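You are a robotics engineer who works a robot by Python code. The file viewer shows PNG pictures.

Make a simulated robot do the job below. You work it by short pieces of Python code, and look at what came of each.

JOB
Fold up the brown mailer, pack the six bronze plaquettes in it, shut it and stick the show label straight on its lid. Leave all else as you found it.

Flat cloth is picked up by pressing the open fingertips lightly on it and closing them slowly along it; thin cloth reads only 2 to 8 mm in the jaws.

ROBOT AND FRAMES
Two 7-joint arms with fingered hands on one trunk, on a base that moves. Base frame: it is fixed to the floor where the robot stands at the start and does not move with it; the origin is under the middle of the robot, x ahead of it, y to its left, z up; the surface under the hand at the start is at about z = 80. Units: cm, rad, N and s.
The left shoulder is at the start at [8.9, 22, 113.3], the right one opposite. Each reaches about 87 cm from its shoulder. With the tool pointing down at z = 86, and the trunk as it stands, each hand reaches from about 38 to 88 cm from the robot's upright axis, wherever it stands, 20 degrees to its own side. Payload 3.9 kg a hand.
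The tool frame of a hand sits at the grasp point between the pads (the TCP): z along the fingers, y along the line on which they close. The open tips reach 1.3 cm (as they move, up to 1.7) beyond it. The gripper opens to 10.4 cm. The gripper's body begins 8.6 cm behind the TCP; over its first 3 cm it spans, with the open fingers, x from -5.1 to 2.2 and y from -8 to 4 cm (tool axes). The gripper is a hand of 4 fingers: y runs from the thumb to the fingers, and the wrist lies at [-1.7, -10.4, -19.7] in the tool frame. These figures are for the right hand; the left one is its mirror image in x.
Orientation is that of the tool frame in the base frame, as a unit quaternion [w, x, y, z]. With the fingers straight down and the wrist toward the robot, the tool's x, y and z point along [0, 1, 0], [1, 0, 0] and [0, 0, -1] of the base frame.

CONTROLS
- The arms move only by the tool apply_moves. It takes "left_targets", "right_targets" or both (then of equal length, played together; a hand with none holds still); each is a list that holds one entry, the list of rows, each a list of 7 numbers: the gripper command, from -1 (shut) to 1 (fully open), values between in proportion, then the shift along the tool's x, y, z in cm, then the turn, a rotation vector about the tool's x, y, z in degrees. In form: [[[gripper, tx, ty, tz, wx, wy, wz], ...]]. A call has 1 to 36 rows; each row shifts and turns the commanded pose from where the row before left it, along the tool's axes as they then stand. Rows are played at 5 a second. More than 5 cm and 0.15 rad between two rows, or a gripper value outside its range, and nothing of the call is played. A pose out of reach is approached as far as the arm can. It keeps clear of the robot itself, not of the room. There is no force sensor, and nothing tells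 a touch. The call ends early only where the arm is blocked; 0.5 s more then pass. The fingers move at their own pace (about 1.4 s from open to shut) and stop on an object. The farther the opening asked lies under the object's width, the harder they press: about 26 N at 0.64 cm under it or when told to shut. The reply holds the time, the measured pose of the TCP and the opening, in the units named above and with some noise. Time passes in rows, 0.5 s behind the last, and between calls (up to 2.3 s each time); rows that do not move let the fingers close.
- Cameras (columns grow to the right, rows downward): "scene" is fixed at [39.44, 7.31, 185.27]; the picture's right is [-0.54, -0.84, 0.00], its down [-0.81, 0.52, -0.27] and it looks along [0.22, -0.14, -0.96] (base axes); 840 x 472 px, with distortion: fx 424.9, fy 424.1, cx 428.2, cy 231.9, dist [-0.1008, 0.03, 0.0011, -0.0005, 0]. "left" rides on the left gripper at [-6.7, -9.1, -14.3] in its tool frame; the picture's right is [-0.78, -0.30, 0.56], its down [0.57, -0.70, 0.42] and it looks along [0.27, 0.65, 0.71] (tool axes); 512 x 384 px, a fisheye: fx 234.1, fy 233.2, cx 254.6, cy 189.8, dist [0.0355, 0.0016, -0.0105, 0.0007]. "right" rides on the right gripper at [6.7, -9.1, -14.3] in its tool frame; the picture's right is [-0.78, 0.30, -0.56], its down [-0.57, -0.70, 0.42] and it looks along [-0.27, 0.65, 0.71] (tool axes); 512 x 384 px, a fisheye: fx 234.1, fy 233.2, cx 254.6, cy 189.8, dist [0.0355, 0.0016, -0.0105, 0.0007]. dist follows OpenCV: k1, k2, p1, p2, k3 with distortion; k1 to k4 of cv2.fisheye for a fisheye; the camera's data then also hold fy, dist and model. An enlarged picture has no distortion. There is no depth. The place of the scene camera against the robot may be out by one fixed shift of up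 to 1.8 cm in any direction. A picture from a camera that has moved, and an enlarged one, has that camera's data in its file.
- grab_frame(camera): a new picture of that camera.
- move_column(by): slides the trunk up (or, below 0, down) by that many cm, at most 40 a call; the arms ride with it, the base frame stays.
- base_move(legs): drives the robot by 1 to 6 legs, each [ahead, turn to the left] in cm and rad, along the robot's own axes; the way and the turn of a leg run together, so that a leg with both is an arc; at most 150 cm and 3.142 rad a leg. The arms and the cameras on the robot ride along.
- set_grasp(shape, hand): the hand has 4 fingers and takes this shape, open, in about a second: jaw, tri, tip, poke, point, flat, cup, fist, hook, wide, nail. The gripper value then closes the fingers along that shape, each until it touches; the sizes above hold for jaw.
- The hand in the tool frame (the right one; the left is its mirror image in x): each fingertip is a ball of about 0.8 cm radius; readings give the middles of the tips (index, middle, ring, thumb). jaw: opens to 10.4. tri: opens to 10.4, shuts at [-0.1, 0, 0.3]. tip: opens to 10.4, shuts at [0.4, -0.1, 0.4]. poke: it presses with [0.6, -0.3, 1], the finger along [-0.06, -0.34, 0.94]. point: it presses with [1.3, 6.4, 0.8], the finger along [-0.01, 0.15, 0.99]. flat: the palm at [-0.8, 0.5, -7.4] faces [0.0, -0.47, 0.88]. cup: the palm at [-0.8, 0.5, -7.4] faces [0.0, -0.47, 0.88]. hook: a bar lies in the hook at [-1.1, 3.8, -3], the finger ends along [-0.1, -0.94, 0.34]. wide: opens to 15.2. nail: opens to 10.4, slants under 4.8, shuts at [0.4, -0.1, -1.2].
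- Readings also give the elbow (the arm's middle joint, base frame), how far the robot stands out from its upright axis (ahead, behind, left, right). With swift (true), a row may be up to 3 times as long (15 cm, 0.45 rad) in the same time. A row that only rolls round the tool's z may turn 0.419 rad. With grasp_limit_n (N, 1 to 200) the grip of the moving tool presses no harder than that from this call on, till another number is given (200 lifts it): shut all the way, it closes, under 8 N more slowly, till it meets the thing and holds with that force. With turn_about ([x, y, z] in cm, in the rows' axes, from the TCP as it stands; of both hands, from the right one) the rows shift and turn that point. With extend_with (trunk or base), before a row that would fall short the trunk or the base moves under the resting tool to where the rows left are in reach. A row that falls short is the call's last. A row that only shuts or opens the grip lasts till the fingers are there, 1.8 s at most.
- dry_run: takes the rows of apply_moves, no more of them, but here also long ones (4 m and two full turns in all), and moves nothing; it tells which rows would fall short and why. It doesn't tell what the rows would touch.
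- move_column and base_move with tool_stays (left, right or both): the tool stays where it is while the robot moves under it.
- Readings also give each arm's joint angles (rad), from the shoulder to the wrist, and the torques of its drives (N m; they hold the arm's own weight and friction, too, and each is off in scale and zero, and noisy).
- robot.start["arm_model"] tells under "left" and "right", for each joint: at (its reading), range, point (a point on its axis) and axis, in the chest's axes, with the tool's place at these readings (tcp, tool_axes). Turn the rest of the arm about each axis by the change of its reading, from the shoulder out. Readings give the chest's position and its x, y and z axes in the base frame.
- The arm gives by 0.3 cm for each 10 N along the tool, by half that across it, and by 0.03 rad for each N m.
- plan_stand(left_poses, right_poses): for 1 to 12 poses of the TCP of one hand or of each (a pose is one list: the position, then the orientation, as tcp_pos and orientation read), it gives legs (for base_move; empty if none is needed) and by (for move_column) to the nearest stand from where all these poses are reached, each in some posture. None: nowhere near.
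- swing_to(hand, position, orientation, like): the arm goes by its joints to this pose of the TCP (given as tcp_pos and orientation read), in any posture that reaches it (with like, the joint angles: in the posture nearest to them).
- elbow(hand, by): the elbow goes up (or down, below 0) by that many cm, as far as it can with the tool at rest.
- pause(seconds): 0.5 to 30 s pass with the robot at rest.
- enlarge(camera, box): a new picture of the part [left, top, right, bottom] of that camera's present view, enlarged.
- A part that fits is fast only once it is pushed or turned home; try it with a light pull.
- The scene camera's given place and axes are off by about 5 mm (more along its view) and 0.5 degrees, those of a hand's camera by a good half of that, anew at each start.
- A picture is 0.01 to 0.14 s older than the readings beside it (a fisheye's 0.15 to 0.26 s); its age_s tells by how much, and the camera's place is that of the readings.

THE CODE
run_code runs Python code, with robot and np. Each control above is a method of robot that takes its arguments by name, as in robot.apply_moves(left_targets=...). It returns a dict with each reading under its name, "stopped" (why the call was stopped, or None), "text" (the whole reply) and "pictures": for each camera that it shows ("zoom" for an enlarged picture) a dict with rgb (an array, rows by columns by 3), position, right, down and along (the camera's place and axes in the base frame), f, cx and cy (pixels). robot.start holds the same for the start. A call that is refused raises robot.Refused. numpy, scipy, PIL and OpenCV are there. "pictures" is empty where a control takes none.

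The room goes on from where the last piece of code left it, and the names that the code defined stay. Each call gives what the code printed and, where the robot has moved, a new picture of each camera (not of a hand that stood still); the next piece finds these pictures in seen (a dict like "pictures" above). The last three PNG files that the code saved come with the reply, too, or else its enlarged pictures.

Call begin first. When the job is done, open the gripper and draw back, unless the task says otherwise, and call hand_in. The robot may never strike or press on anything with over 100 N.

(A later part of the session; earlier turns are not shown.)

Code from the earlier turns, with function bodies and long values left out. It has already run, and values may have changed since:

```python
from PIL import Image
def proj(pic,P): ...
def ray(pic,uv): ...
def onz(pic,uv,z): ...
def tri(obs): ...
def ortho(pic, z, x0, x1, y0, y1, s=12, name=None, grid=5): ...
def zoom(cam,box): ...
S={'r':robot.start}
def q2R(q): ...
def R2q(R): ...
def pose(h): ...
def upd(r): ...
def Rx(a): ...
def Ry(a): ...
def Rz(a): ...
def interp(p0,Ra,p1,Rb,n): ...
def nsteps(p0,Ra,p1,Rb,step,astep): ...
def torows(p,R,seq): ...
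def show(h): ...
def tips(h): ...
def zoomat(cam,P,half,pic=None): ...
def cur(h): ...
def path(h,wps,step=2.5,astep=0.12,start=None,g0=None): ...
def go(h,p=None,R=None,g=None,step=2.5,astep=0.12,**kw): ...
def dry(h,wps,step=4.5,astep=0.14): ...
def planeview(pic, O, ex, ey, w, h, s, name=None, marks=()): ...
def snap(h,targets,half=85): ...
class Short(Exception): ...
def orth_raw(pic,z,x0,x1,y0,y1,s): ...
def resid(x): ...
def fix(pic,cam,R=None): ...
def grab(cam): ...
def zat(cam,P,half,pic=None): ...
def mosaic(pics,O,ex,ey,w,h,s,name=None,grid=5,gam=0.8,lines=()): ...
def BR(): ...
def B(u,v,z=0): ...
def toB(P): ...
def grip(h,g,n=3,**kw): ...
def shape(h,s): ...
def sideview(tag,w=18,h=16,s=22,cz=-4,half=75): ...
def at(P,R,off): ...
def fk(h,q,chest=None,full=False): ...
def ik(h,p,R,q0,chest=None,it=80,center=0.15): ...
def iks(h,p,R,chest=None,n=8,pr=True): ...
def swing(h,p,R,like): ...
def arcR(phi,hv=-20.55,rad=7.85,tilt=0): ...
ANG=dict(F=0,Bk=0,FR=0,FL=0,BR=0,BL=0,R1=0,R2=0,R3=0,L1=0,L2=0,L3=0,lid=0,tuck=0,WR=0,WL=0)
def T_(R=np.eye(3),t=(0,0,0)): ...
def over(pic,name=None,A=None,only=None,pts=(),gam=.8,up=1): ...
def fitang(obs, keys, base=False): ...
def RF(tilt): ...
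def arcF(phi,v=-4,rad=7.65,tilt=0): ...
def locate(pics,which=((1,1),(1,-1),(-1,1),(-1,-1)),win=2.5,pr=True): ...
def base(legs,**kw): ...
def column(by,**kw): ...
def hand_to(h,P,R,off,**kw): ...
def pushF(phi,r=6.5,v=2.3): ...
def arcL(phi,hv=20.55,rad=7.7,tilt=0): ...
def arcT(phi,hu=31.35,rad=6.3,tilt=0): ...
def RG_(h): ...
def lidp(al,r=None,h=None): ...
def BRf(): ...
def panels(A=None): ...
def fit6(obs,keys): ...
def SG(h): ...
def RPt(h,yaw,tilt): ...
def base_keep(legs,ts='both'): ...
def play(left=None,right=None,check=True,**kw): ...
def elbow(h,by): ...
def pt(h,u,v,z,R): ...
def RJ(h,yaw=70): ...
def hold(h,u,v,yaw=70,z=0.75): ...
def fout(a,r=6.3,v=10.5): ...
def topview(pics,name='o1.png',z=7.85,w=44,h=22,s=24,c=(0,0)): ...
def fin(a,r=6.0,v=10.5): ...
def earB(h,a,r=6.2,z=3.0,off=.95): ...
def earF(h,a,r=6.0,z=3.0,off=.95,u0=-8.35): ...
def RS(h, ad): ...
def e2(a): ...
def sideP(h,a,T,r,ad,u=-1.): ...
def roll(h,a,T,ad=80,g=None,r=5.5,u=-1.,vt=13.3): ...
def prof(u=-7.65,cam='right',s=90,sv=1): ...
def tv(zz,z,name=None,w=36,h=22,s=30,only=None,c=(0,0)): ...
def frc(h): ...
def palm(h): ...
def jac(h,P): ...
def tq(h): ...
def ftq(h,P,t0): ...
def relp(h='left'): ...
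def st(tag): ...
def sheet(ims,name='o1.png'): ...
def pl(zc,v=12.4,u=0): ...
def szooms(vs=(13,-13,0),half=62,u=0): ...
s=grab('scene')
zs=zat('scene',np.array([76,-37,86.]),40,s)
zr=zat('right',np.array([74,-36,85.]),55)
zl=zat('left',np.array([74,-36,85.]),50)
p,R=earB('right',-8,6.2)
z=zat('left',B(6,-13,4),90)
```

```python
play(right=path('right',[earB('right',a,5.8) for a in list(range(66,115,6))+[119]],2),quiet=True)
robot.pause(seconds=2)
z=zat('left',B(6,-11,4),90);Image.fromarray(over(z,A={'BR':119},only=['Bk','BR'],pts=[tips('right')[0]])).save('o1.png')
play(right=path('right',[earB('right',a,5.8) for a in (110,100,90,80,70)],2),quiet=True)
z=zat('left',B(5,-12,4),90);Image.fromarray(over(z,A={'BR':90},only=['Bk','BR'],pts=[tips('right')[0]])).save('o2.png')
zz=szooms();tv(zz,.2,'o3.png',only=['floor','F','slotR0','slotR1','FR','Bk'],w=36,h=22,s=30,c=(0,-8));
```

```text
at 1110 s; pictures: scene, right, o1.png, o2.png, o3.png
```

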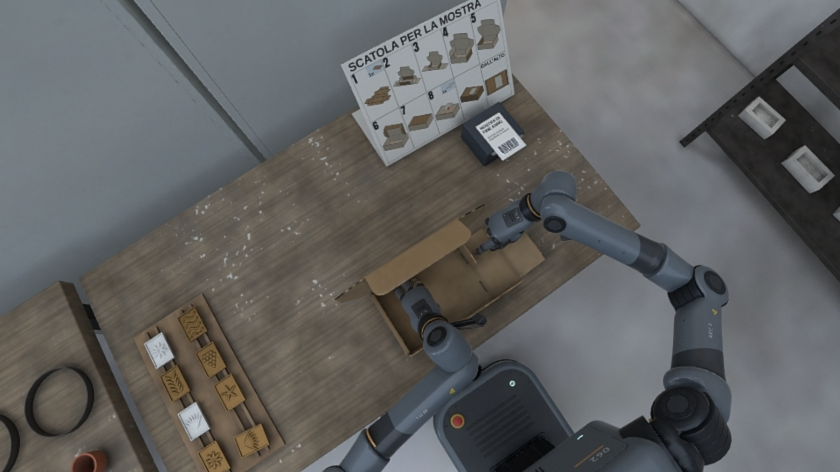

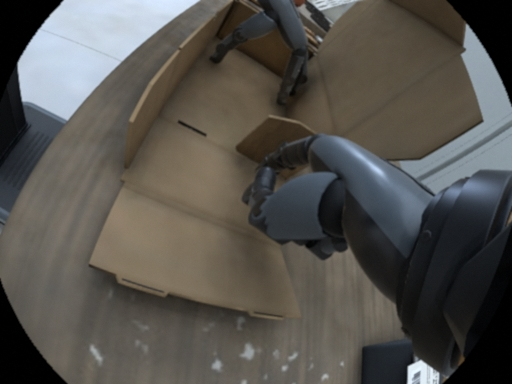

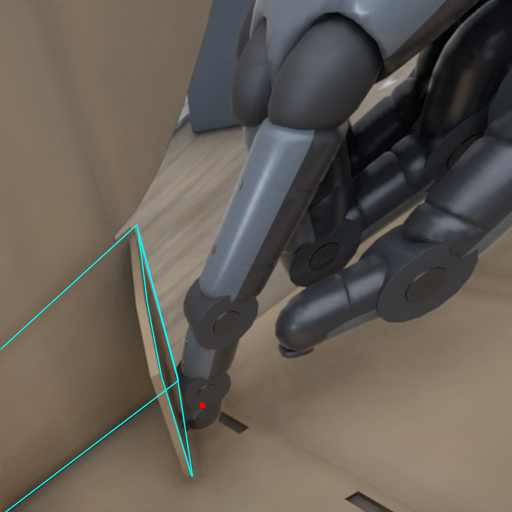

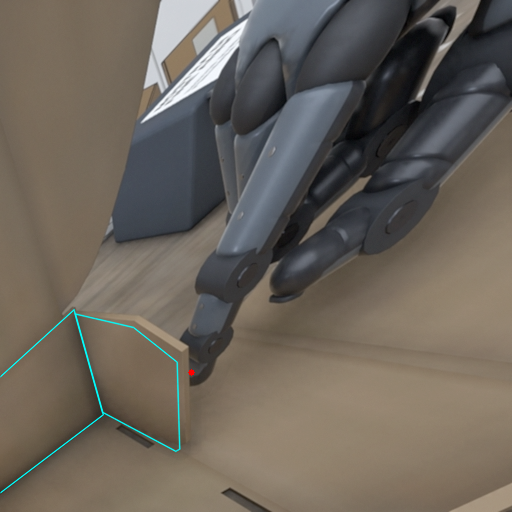

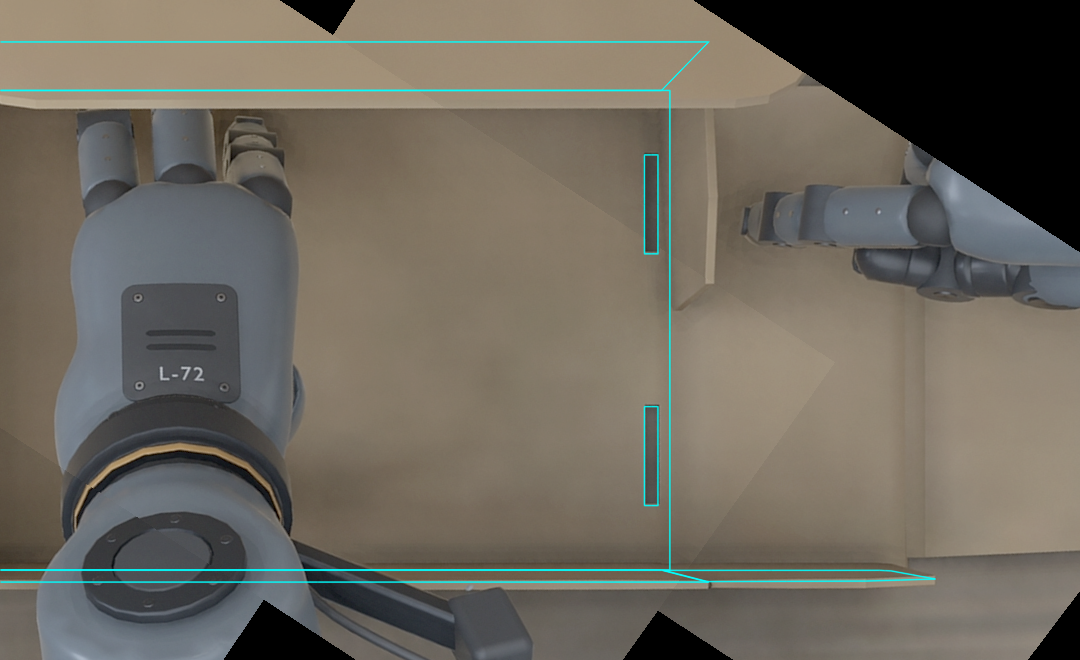

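```python
ANG['BR']=87
p,R=cur('right')
play(right=path('right',[(p+BR()@[0,-2,3],R),(p+BR()@[-4,-5,10],R)],2),quiet=True)
go('left',B(.45,3,1.9),step=.25,quiet=True)
go('left',B(-1.1,3.5,1.9),step=.4,quiet=True)
go('left',B(-1.1,3.5,.75),step=.4,quiet=True);print(toB(tips('left')))
zz=szooms();locate(zz,which=((1,-1),(-1,-1)),win=1.5)
p,R=earF('right',-8,6.2,u0=-8.4)
dry('right',[(p+BR()@[0,-5,10],R),(p+BR()@[0,-3,3],R),(p,R)]+[earF('right',a,5.8,u0=-8.2) for a in range(0,121,20)])
play(right=path('right',[(p+BR()@[-.5,-5,11],R),(p+BR()@[-.5,-3,6],R)],2),quiet=True)
show('right')
z=zat('left',B(-7,-15,5),80);Image.fromarray(over(z,only=['F','FR'],pts=[tips('right')[0]])).save('o1.png')
zz=szooms();tv(zz,.2,'o3.png',only=['floor','F','slotR0','slotR1','FR','Bk'],w=36,h=26,s=30,c=(0,-8));
```

```text
[[ 4.72  2.4   1.19]
 [ 4.88  4.7   1.1 ]
 [ 4.88  7.07  1.53]
 [-7.15  3.55  1.  ]]
moved [-0.39  0.07] 0.68 res [0. 0. 0.] {'O': array([47.71, -0.67, 80.  ]), 'th': np.float64(1.2564394948687236), 'rx': 0, 'ry': 0, 'dz': 0}
right every row is in reach
right fingertips at the last pose, as now bent (base frame): [[45.5, -10.7, 82.7], [44.5, -18.1, 88.3], [46.0, -19.2, 88.8], [43.5, -13.5, 85.3]]
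right t 1120.4 pos [ 37.24 -28.36  88.6 ] x [-0.94  0.29 -0.19] y [0.28 0.96 0.07] z [ 0.2   0.01 -0.98] w 0.0 q [-0.436, 1.18, 0.398, 2.431, 1.682, -1.148, -0.836] elb [-1.5, -49.25, 102.99]
at 1120 s; pictures: scene, right, left, o1.png, o3.png
```

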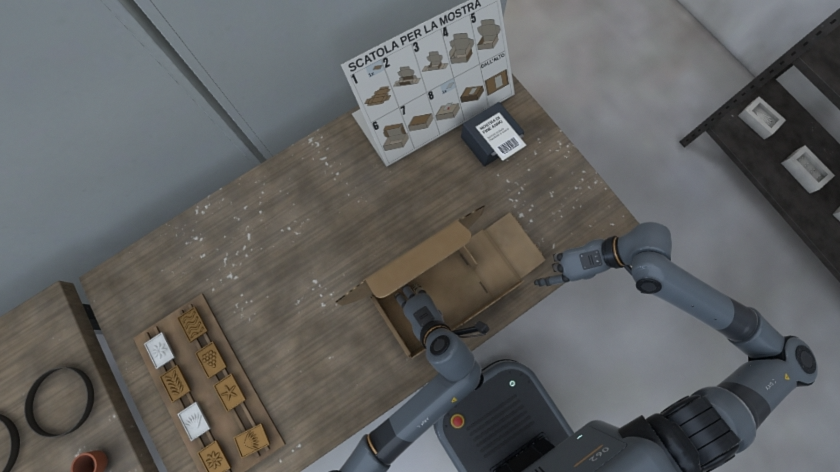

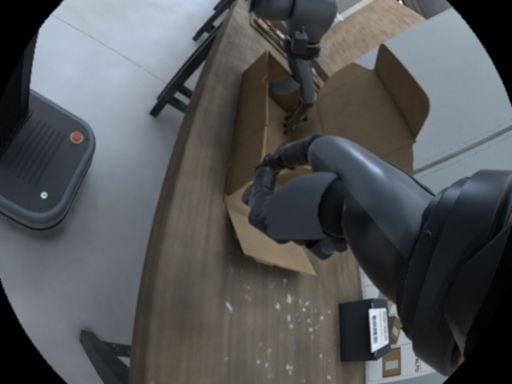

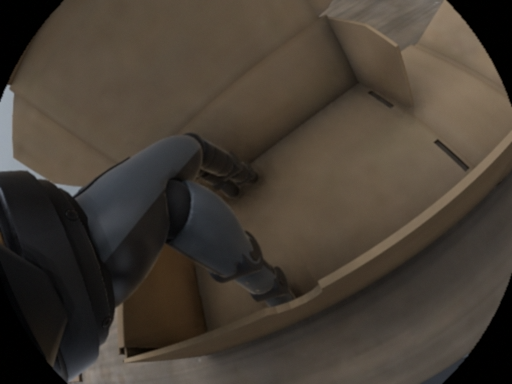

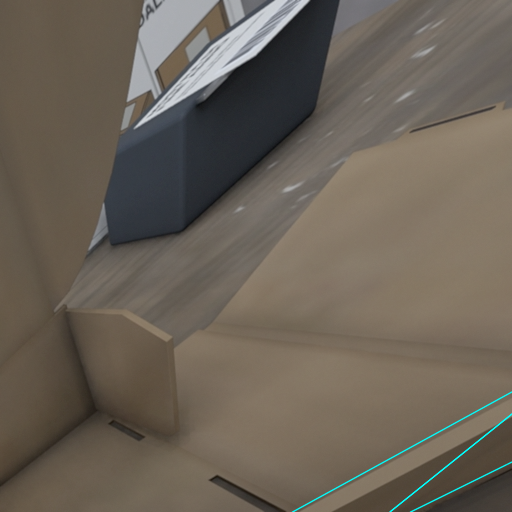

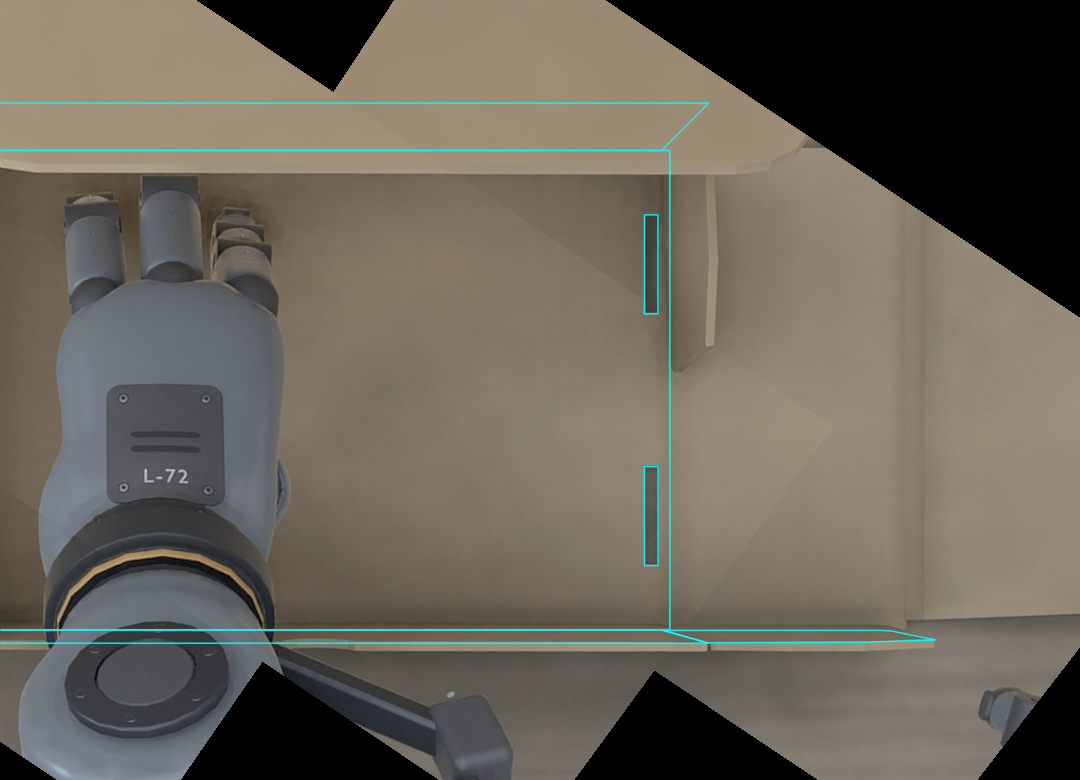

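```python
p,R=earF('right',-8,6.2,u0=-8.4)
play(right=path('right',[(p+BR()@[0,-1.5,2],R),(p,R)],1.5),quiet=True)
play(right=path('right',[earF('right',a,5.8,u0=-8.25) for a in range(0,61,6)],2),quiet=True)
z=zat('left',B(-3,-13,4),90);Image.fromarray(over(z,A={'FR':60},only=['F','FR'],pts=[tips('right')[0]])).save('o1.png')
print(toB(tips('right')));show('right')
zz=szooms();tv(zz,.2,'o3.png',only=['floor','F','slotR0','slotR1','Bk'],w=36,h=26,s=30,c=(0,-8));
```

```text
[[ -3.42 -15.83   2.64]
 [ -3.4  -23.24   8.35]
 [ -1.75 -24.16   8.88]
 [ -5.02 -18.86   5.28]]
right t 1124.5 pos [ 44.08 -22.98  82.66] x [-0.96  0.29 -0.03] y [0.29 0.96 0.01] z [ 0.03  0.   -1.  ] w 9.57 q [0.145, 1.152, -0.243, 2.159, 1.538, -1.176, -0.653] elb [10.24, -48.24, 100.2]
at 1125 s; pictures: scene, right, o1.png, o3.png
```

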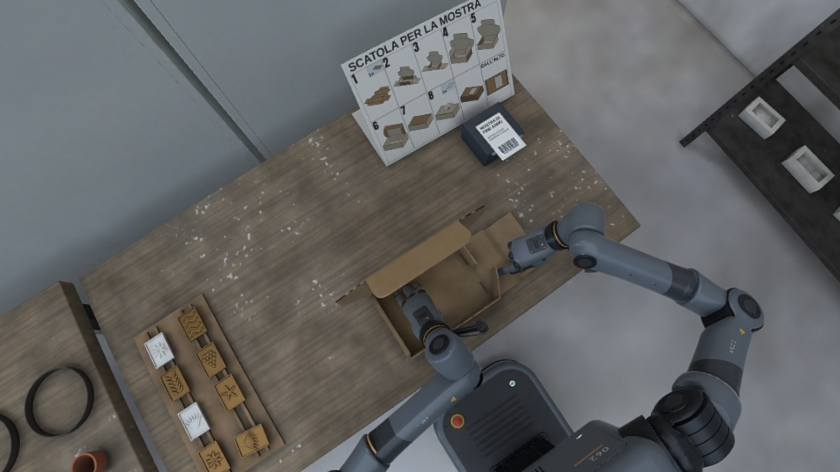

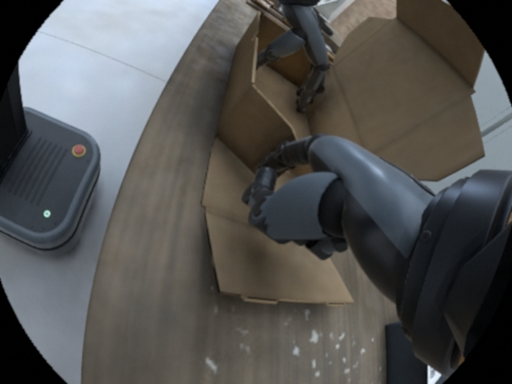

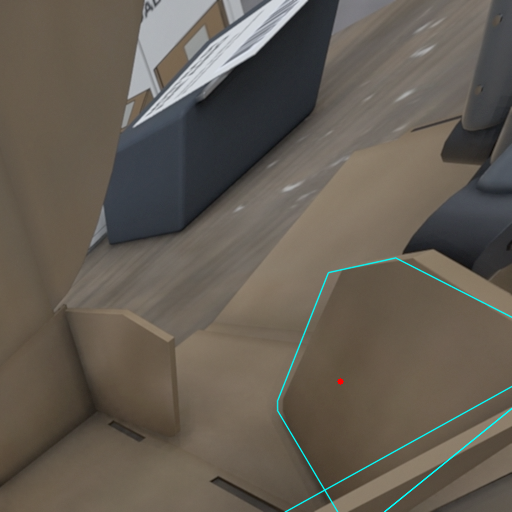

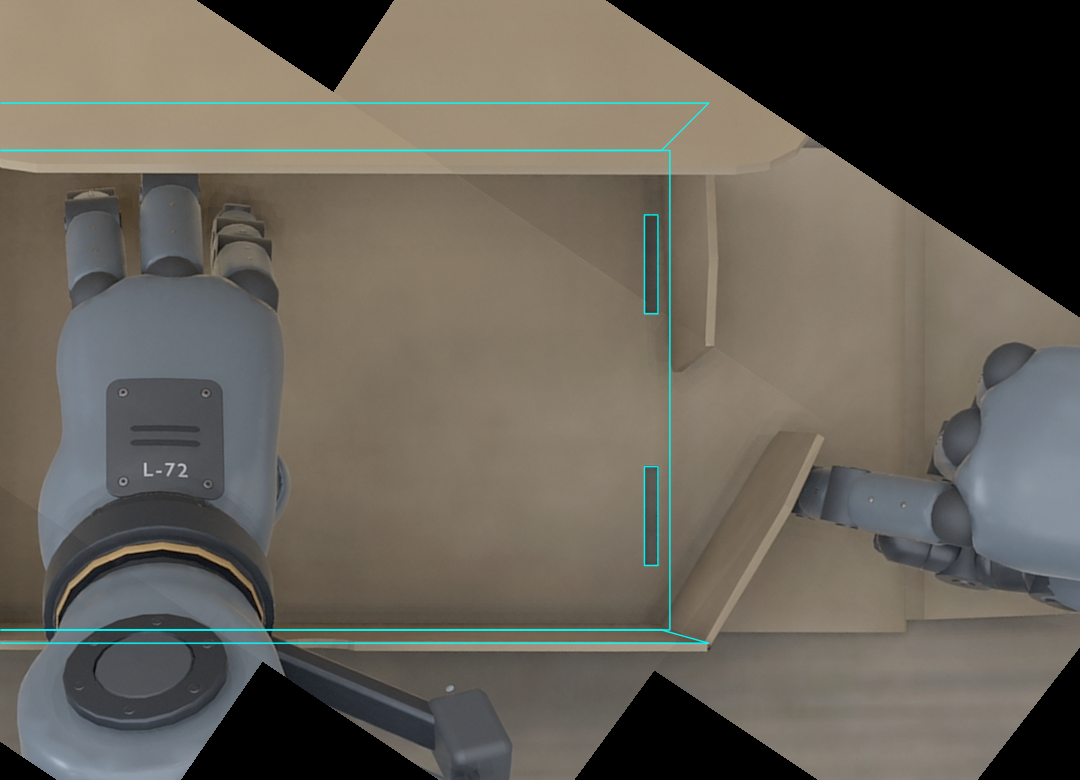

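```python
play(right=path('right',[earF('right',a,5.8,u0=-8.25) for a in list(range(66,115,6))+[120]],2),quiet=True)
robot.pause(seconds=2)
zz=szooms();tv(zz,.2,'o1.png',only=['floor','F','slotR0','slotR1','Bk'],w=30,h=22,s=24,c=(0,-8));
play(right=path('right',[earF('right',a,5.8,u0=-8.25) for a in (110,100,90,80,70)],2),quiet=True)
p,R=cur('right')
play(right=path('right',[(p+BR()@[0,-2,3],R),(p+BR()@[1,-6,11],R)],2),quiet=True)
zz=szooms((10,-10,-22));ANG['FR']=88;tv(zz,.2,'o3.png',only=['floor','F','slotR0','slotR1','Bk','FR','BR'],w=40,h=22,s=28,c=(0,-12));
z=zat('left',B(0,-20,2),90);Image.fromarray(over(z,only=['R1','R2','R3'])).save('o2.png')
```

```text
at 1132 s; pictures: scene, right, o1.png, o3.png, o2.png
```

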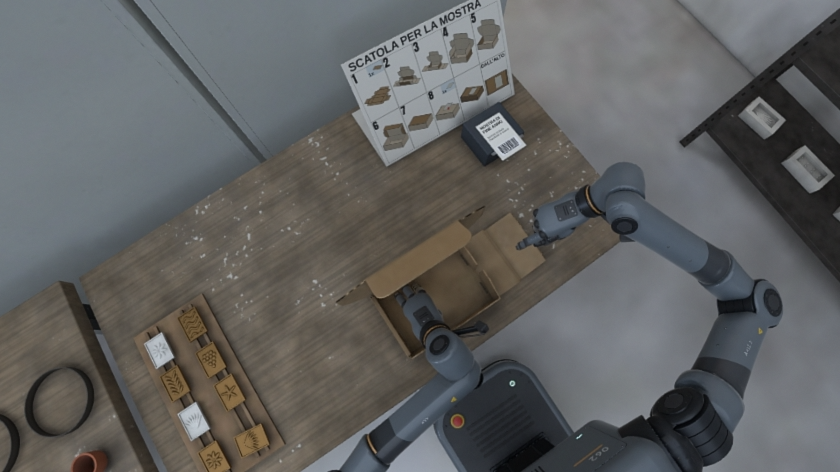

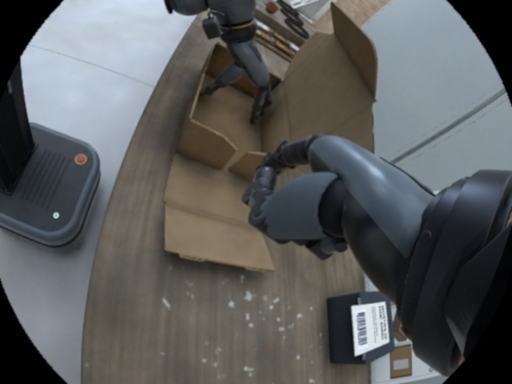

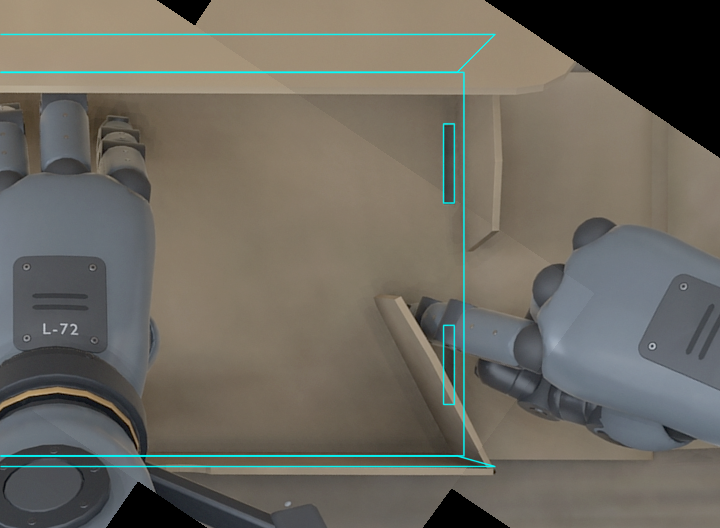

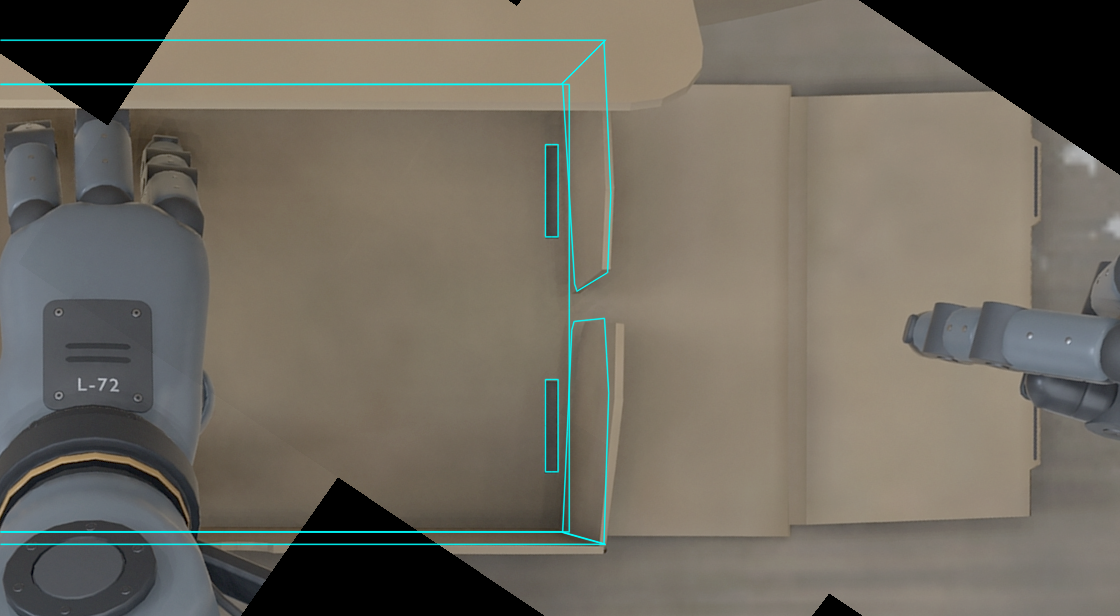

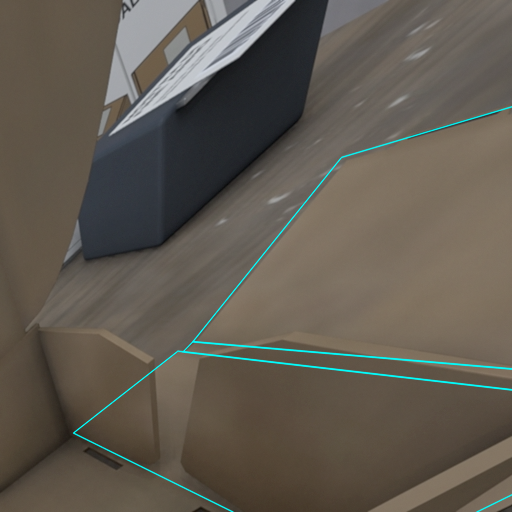

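```python
ANG['FR']=84
shape('right','jaw');grip('right',.9,2)
def thumbP(h,T,r,ad,g,u=-1.):
    q=np.array([12.35,.13])+7.9*e2(0)+.65*e2(T/2)+r*e2(T)+.95*e2(T-90);R=RS(h,ad)
    return at(B(u,SG(h)*q[0],q[1]),R,[0,-(3.45+2.55*g),.15]),R,g
print(S['r']['right_fingertips'])
p,R,g=thumbP('right',20,8.9,72,.9)
print(toB(p+np.array(S['r']['right_fingertips'])@R.T))
W=[thumbP('right',20,7.4,72,.9)]+[thumbP('right',T,r,ad,g) for T,r,ad,g in[(30,7,72,.9),(40,6.4,73,.8),(50,5.7,75,.6),(60,5,78,.3),(70,4.4,80,0)]]
dry('right',[(p+[0,0,8],R),(p,R)]+[w[:2] for w in W])
play(right=path('right',[(p+[0,0,8],R,.9),(p,R,.9)],1.5),quiet=True)
print(toB(tips('right')));show('right')
z=zat('right',B(-1,-27,3),80);Image.fromarray(over(z,only=['R1','R2','R3'],pts=tips('right'))).save('o1.png')
```

```text
[[1.25, 5.51, 0.35], [-1.16, 5.78, 0.47], [-3.5, 5.72, -0.02], [0.02, -5.87, 0.23]]
[[ -2.25 -18.81   5.68]
 [  0.16 -18.52   5.65]
 [  2.5  -18.73   6.1 ]
 [ -1.02 -29.67   2.28]]
right every row is in reach
right fingertips at the last pose, as now bent (base frame): [[46.0, -15.0, 85.4], [48.3, -14.7, 85.5], [50.7, -14.8, 85.9], [47.4, -26.2, 83.7]]
[[ -1.96 -18.81   5.46]
 [  0.45 -18.52   5.42]
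 [  2.79 -18.74   5.87]
 [ -0.77 -29.68   2.06]]
right t 1136.5 pos [ 47.51 -24.84  84.09] x [-1.   -0.02  0.  ] y [-0.02  0.95  0.31] z [-0.01  0.31 -0.95] w 9.88 q [0.305, 0.969, -0.148, 1.726, 1.937, -1.484, -1.197] elb [14.71, -45.14, 97.41]
at 1136 s; pictures: scene, right, o1.png
```

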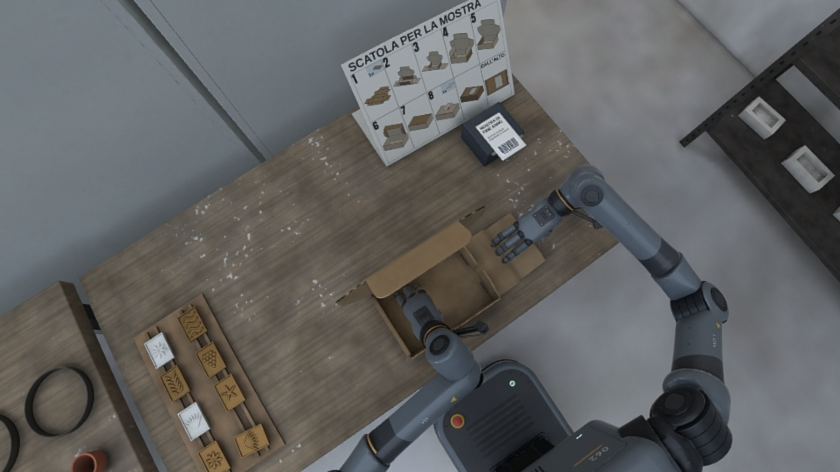

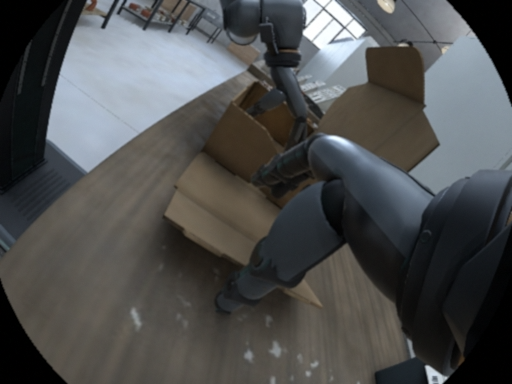

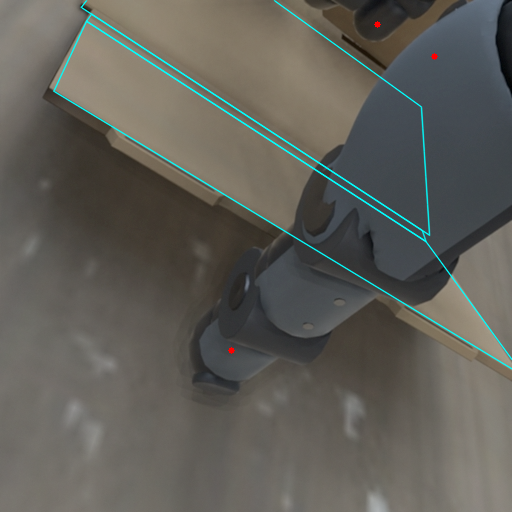

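```python
W=[thumbP('right',T,r,ad,g) for T,r,ad,g in[(20,8.7,62,.7),(21,7.5,62,.6),(30,7.1,62,.5),(40,6.6,64,.4),(50,6.0,68,.3),(60,5.2,74,.1),(70,4.5,80,-.1)]]
play(right=path('right',W[:4],.6),quiet=True)
z=zat('left',B(0,-22,3),90);Image.fromarray(over(z,A={'R2':20,'R3':20},only=['R1','R2','R3'])).save('o1.png')
play(right=path('right',W[4:],.6),quiet=True)
z=zat('left',B(0,-22,3),90);Image.fromarray(over(z,A={'R2':35,'R3':35},only=['R1','R2','R3'])).save('o2.png')
print(toB(tips('right')));show('right')
```

```text
[[ -1.8  -17.23   5.06]
 [  0.11 -16.82   5.21]
 [  2.33 -17.19   5.46]
 [ -0.94 -22.71   4.17]]
right t 1141.0 pos [ 47.21 -20.82  84.97] x [-1.   -0.02 -0.  ] y [-0.02  0.99  0.17] z [-0.    0.17 -0.99] w 4.38 q [0.375, 0.997, -0.264, 1.88, 1.806, -1.412, -1.014] elb [15.93, -45.59, 98.46]
at 1141 s; pictures: scene, right, o1.png, o2.png
```

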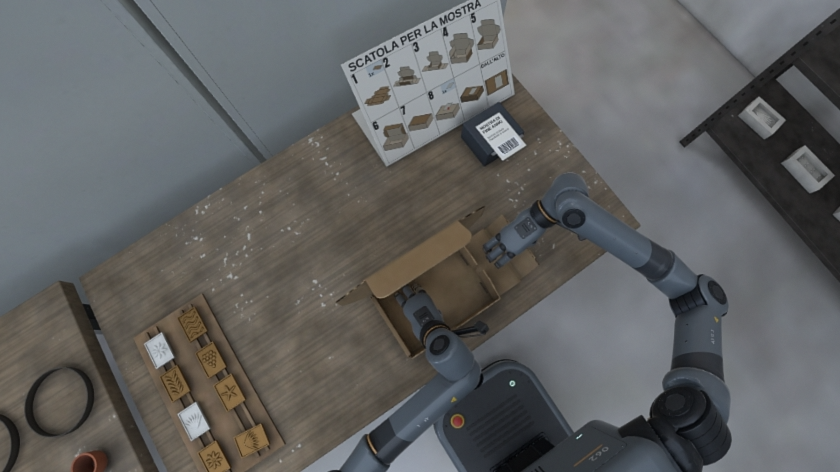

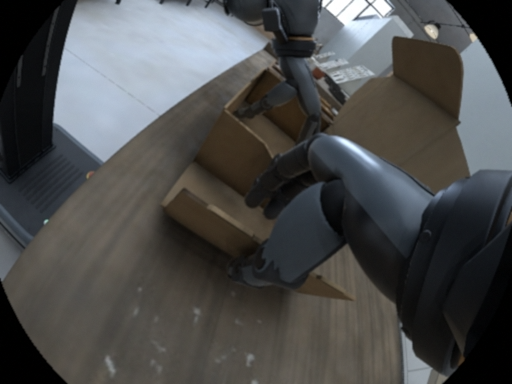

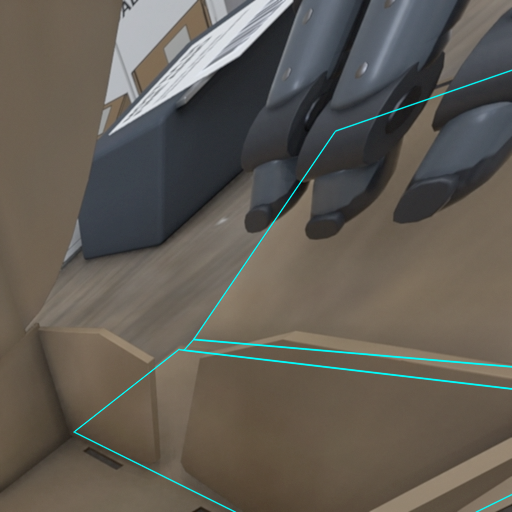

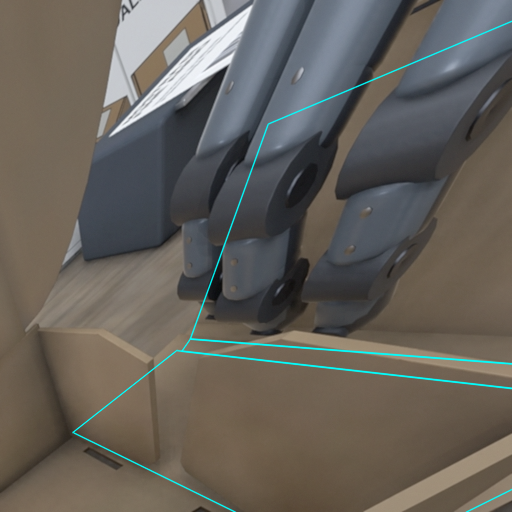

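```python
p,R=sideP('right',0,74,4.0,82)
play(right=path('right',[(p,R,-1,6),(p,R,-1,3)],.6),quiet=True,grasp_limit_n=12)
print(toB(tips('right')))
W=[sideP('right',a,76-a*.33,4.15,82+a*.33) for a in range(4,47,4)]
play(right=path('right',W,1.),quiet=True)
z=zat('left',B(0,-14,6),110);Image.fromarray(over(z,A={'R1':44,'R2':31,'R3':30},only=['R1','R2','R3'])).save('o1.png')
W=[sideP('right',a,76-a*.33,4.15,82+a*.33) for a in list(range(48,89,4))+[90]]
play(right=path('right',W,1.),quiet=True)
z=zat('left',B(0,-12,7),110);Image.fromarray(over(z,A={'R1':90,'R2':23,'R3':23},only=['R1','R2','R3'])).save('o2.png')
print(toB(tips('right')));show('right')
z=zat('right',B(-7.6,-12,8),50);Image.fromarray(over(z,only=[])).save('o3.png')
```

```text
[[ -1.61 -21.14   4.36]
 [  0.24 -20.56   4.27]
 [  2.27 -20.88   4.55]
 [ -0.97 -23.1    4.22]]
[[ -1.56  -8.93  11.17]
 [  0.13  -8.79  11.02]
 [  2.09  -8.69  11.3 ]
 [ -1.   -10.22  11.81]]
right t 1149.2 pos [ 47.   -10.21  91.7 ] x [-1.   -0.02 -0.  ] y [-0.02  0.93 -0.37] z [ 0.01 -0.37 -0.93] w 0.59 q [0.915, 0.831, -0.709, 2.007, 1.431, -1.684, -0.401] elb [27.69, -38.64, 103.35]
at 1149 s; pictures: scene, right, o1.png, o2.png, o3.png
```

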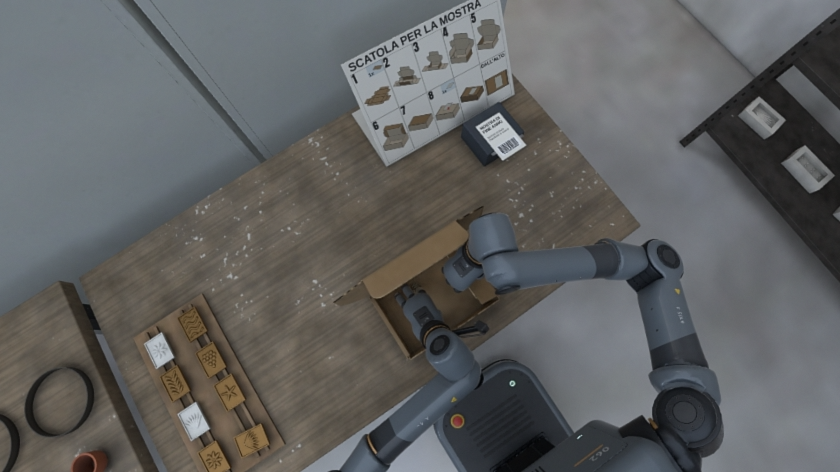

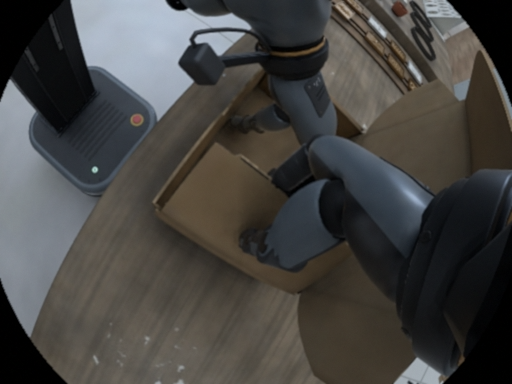

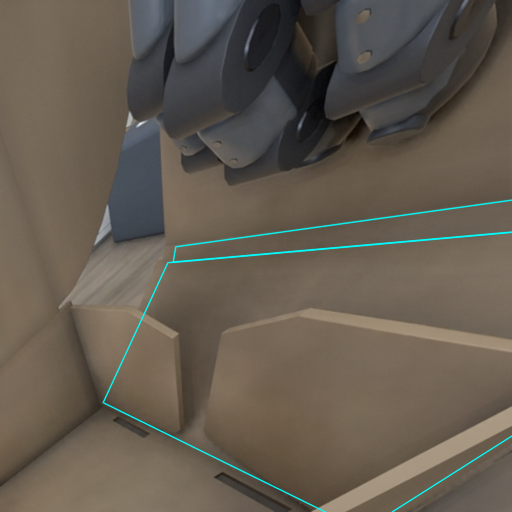

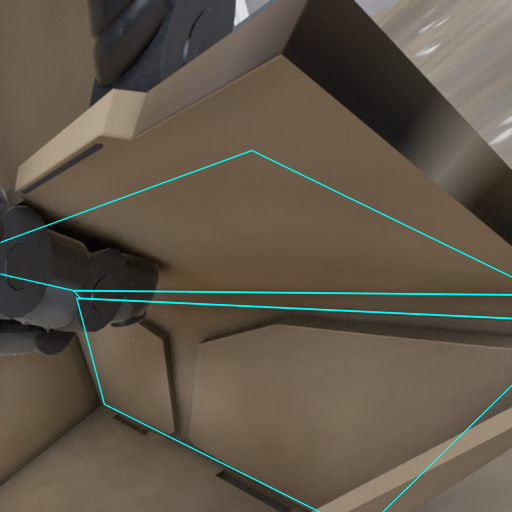

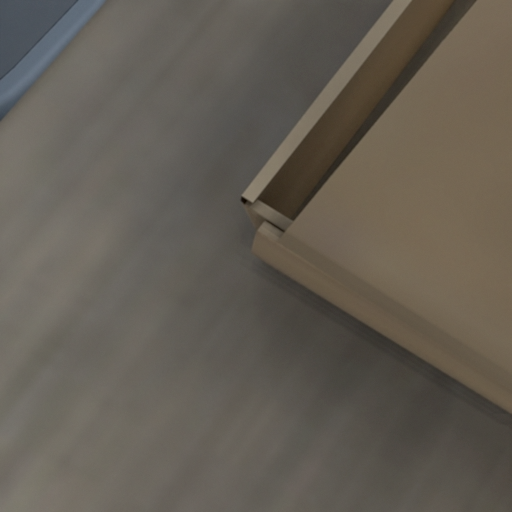

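```python
W=[sideP('right',a,76-a*.33,4.15,82+a*.33) for a in range(86,63,-4)]
play(right=path('right',W,1.),quiet=True)
grip('right',0,3)
p,R=cur('right')
go('right',p-R[:,2]*6.5,step=1.2,quiet=True)
go('right',B(-1,-24,18),RS('right',82),g=.08,quiet=True)
z=zat('left',B(0,-14,7),110);Image.fromarray(over(z,A={'R1':63,'R2':28,'R3':28},only=['R1','R2','R3'])).save('o2.png')
z=zat('right',B(-4,-15,8),110);Image.fromarray(over(z,A={'R1':63,'R2':28,'R3':28},only=['R1','R2','R3'])).save('o3.png')
show('right')
```

```text
right t 1156.5 pos [ 47.39 -24.65  97.94] x [-1.   -0.02 -0.  ] y [-0.02  0.99  0.15] z [-0.    0.15 -0.99] w 5.54 q [0.513, 1.096, -0.073, 1.869, 1.974, -1.63, -0.871] elb [17.56, -46.96, 102.82]
at 1156 s; pictures: scene, right, o2.png, o3.png
```

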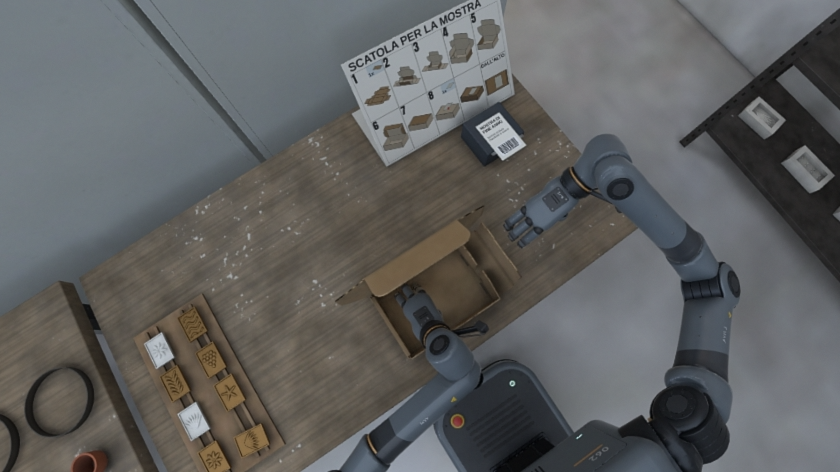

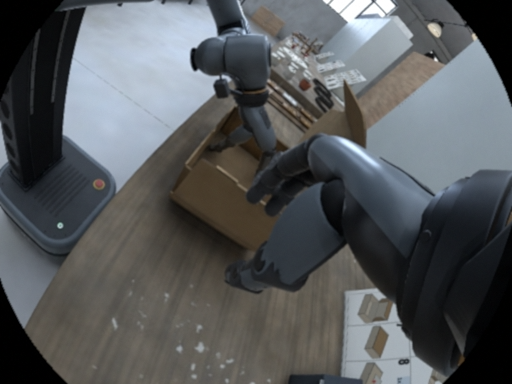

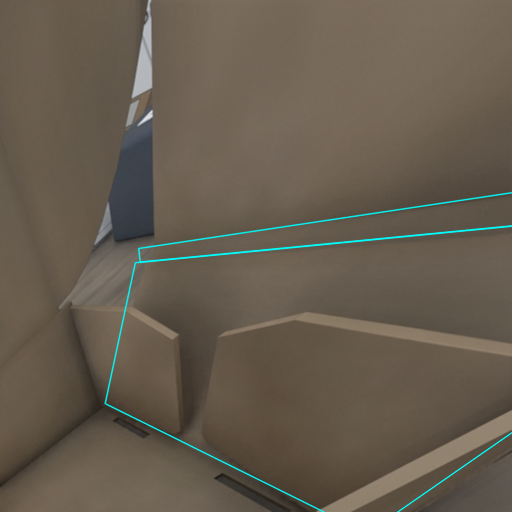

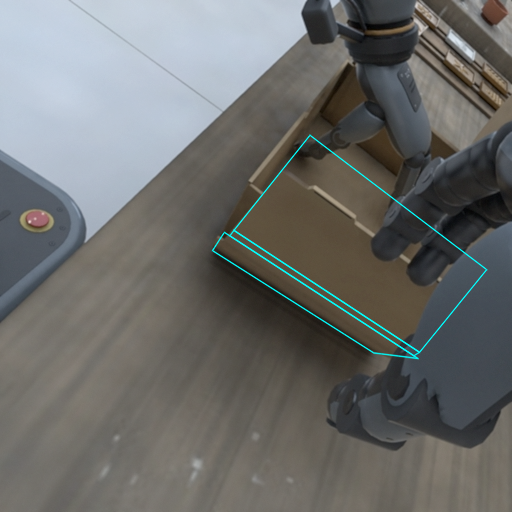

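```python
p,R,g=roll('right',48,42,68,.08,5.8)
print(toB(p))
W=[(p+[0,0,3],R,g),(p,R,g)]
W+=[roll('right',a,42+(a-55)*.4 if a>55 else 42,68+(a-48)*.15,.08,5.8-(a-48)*.02) for a in range(52,91,4)]+[roll('right',90,60,75,.08,4.8)]
play(right=path('right',W,1.2),quiet=True,grasp_limit_n=25)
z=zat('right',B(-5,-11,9),80);Image.fromarray(over(z,A={'R1':90,'R2':30,'R3':30},only=['R1','R2','R3'])).save('o1.png')
W=[roll('right',90,T,76+(T-60)*.07,.08,r) for T,r in zip(range(66,118,6),np.linspace(4.4,3.6,9))]
play(right=path('right',W,1.0),quiet=True)
z=zat('right',B(-7,-11,8),50);Image.fromarray(over(z,A={'R1':90,'R2':57,'R3':57},only=[])).save('o2.png')
z=zat('left',B(-2,-10,7),110);Image.fromarray(over(z,A={'R1':90,'R2':57,'R3':57},only=['R1','R2','R3'])).save('o3.png')
print(toB(tips('right')));show('right')
```

```text
[ -1.   -22.3   11.45]
[[ -1.92  -8.11   7.72]
 [  0.17  -7.99   7.66]
 [  2.45  -8.13   8.04]
 [ -0.87 -15.16   6.44]]
right t 1162.7 pos [ 47.07 -12.37  87.39] x [-1.   -0.02 -0.  ] y [-0.02  0.98  0.18] z [-0.    0.18 -0.98] w 5.59 q [0.482, 0.89, -0.367, 1.977, 1.693, -1.361, -0.81] elb [18.87, -43.0, 97.4]
at 1163 s; pictures: scene, right, o1.png, o2.png, o3.png
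```

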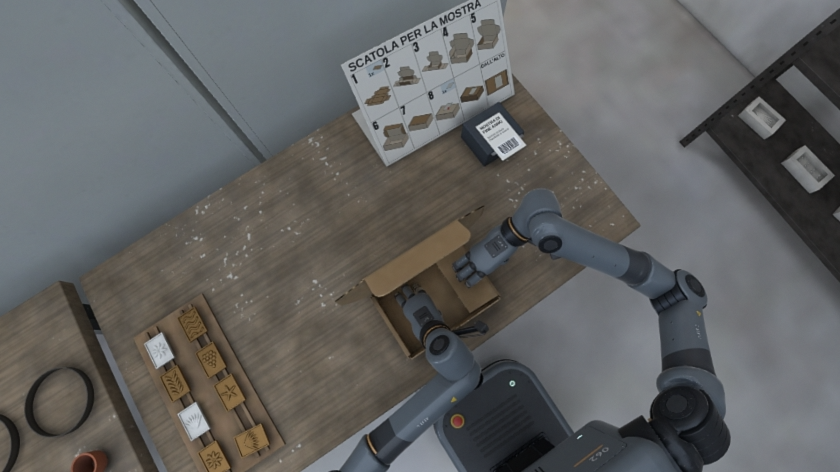

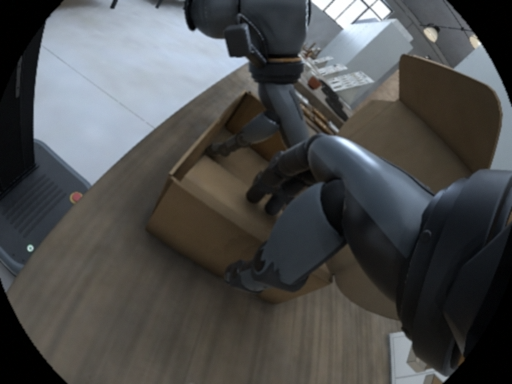

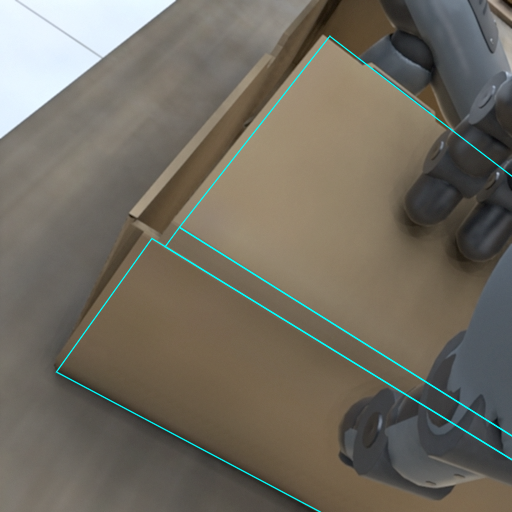

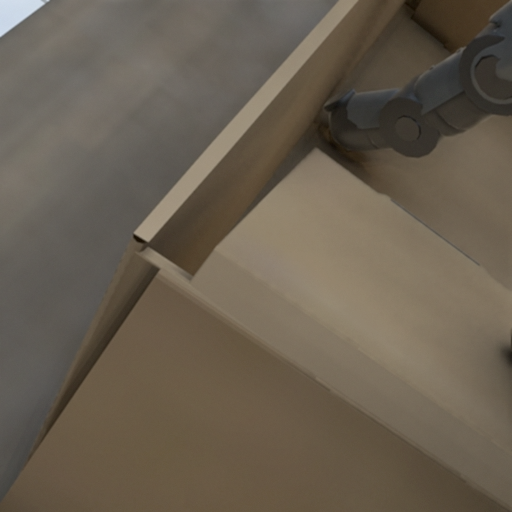

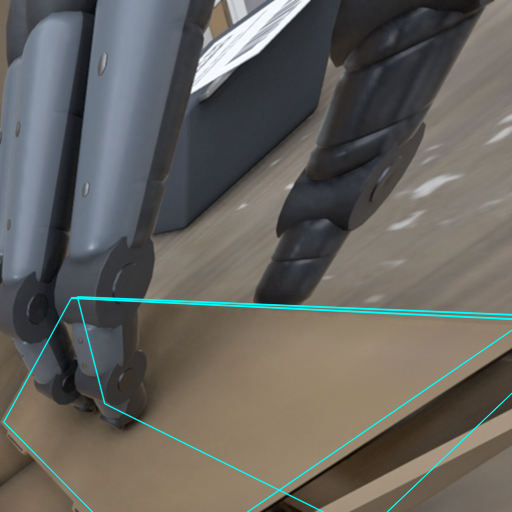

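```python
W=[roll('right',90,116,80,None,3.8,vt=13.3)+(5,)]
W+=[roll('right',90,T,ad,None,r,vt=13.25)+(2,) for T,ad,r in zip((122,128,134,140,146,152,158),np.linspace(81,89,7),np.linspace(4.1,5.4,7))]
play(right=path('right',W,.8),quiet=True)
print(toB(tips('right')));show('right')
z=zat('right',B(-7,-11,8),50);Image.fromarray(over(z,only=[])).save('o2.png')
z=zat('left',B(-2,-10,5),90);Image.fromarray(over(z,A={'R1':90,'R2':70,'R3':88},only=['R1','R2','R3'])).save('o3.png')
```

```text
[[ -1.54  -9.42   3.73]
 [  0.4   -9.     3.65]
 [  2.35  -9.15   4.03]
 [ -0.77 -12.97   3.83]]
right t 1167.0 pos [ 47.2  -11.84  83.97] x [-1.   -0.02 -0.  ] y [-0.02  1.    0.01] z [-0.    0.01 -1.  ] w 2.69 q [0.541, 0.874, -0.513, 1.979, 1.524, -1.372, -0.733] elb [20.31, -42.17, 97.48]
at 1168 s; pictures: scene, right, o2.png, o3.png
```

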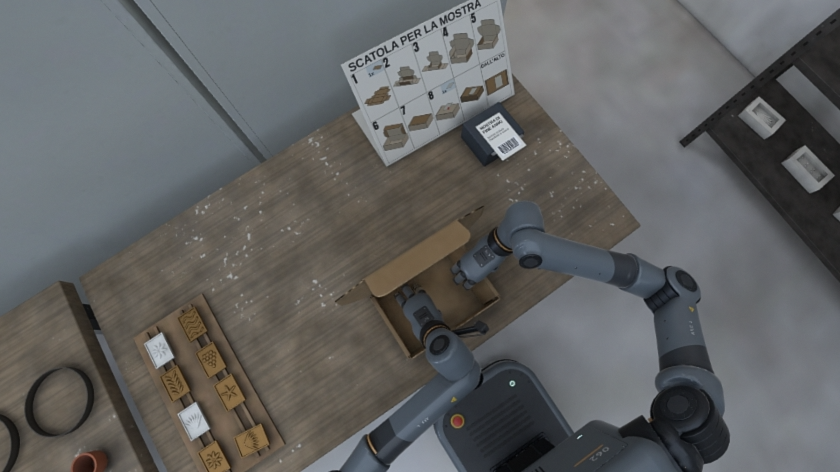

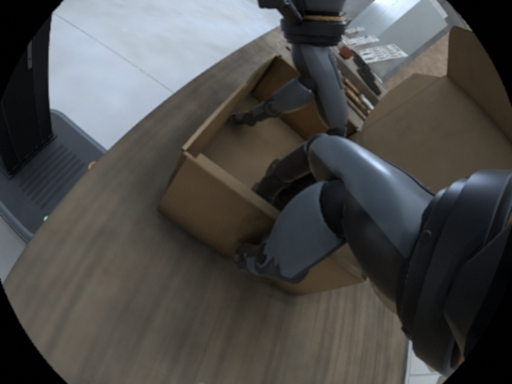

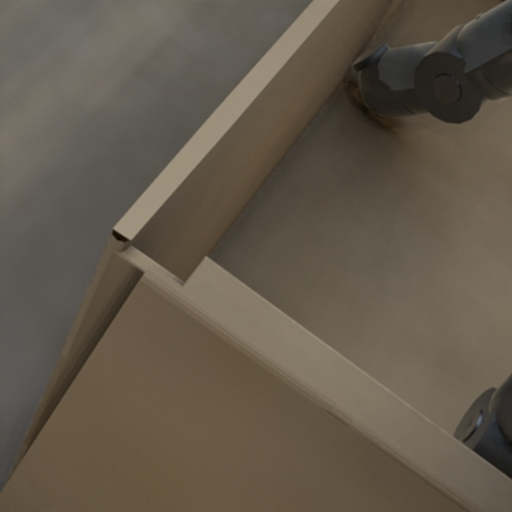

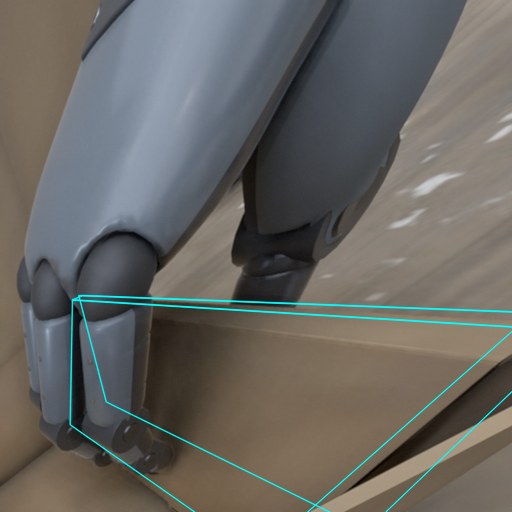

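```python
R=RS('right',90)
play(right=path('right',[(B(-1,-11.65,3.3),R,-.65,4),(B(-1,-12.05,2.9),R,-1,6),(None,None,-1,4)],.3),quiet=True,grasp_limit_n=25)
print(toB(tips('right')))
z=zat('right',B(-7,-11,8),50);Image.fromarray(over(z,only=[])).save('o2.png')
z=zat('left',B(0,-11,4),75);Image.fromarray(over(z,A={'R1':90,'R2':90,'R3':90},only=['R3'])).save('o3.png')
z=zat('left',B(4.2,-11.5,.5),22);Image.fromarray(over(z,only=[])).save('o1.png')
```

```text
[[ -1.64  -9.96   3.2 ]
 [  0.25 -10.03   3.28]
 [  2.22  -9.91   3.44]
 [ -0.85 -12.93   3.26]]
at 1171 s; pictures: scene, right, o2.png, o3.png, o1.png
```

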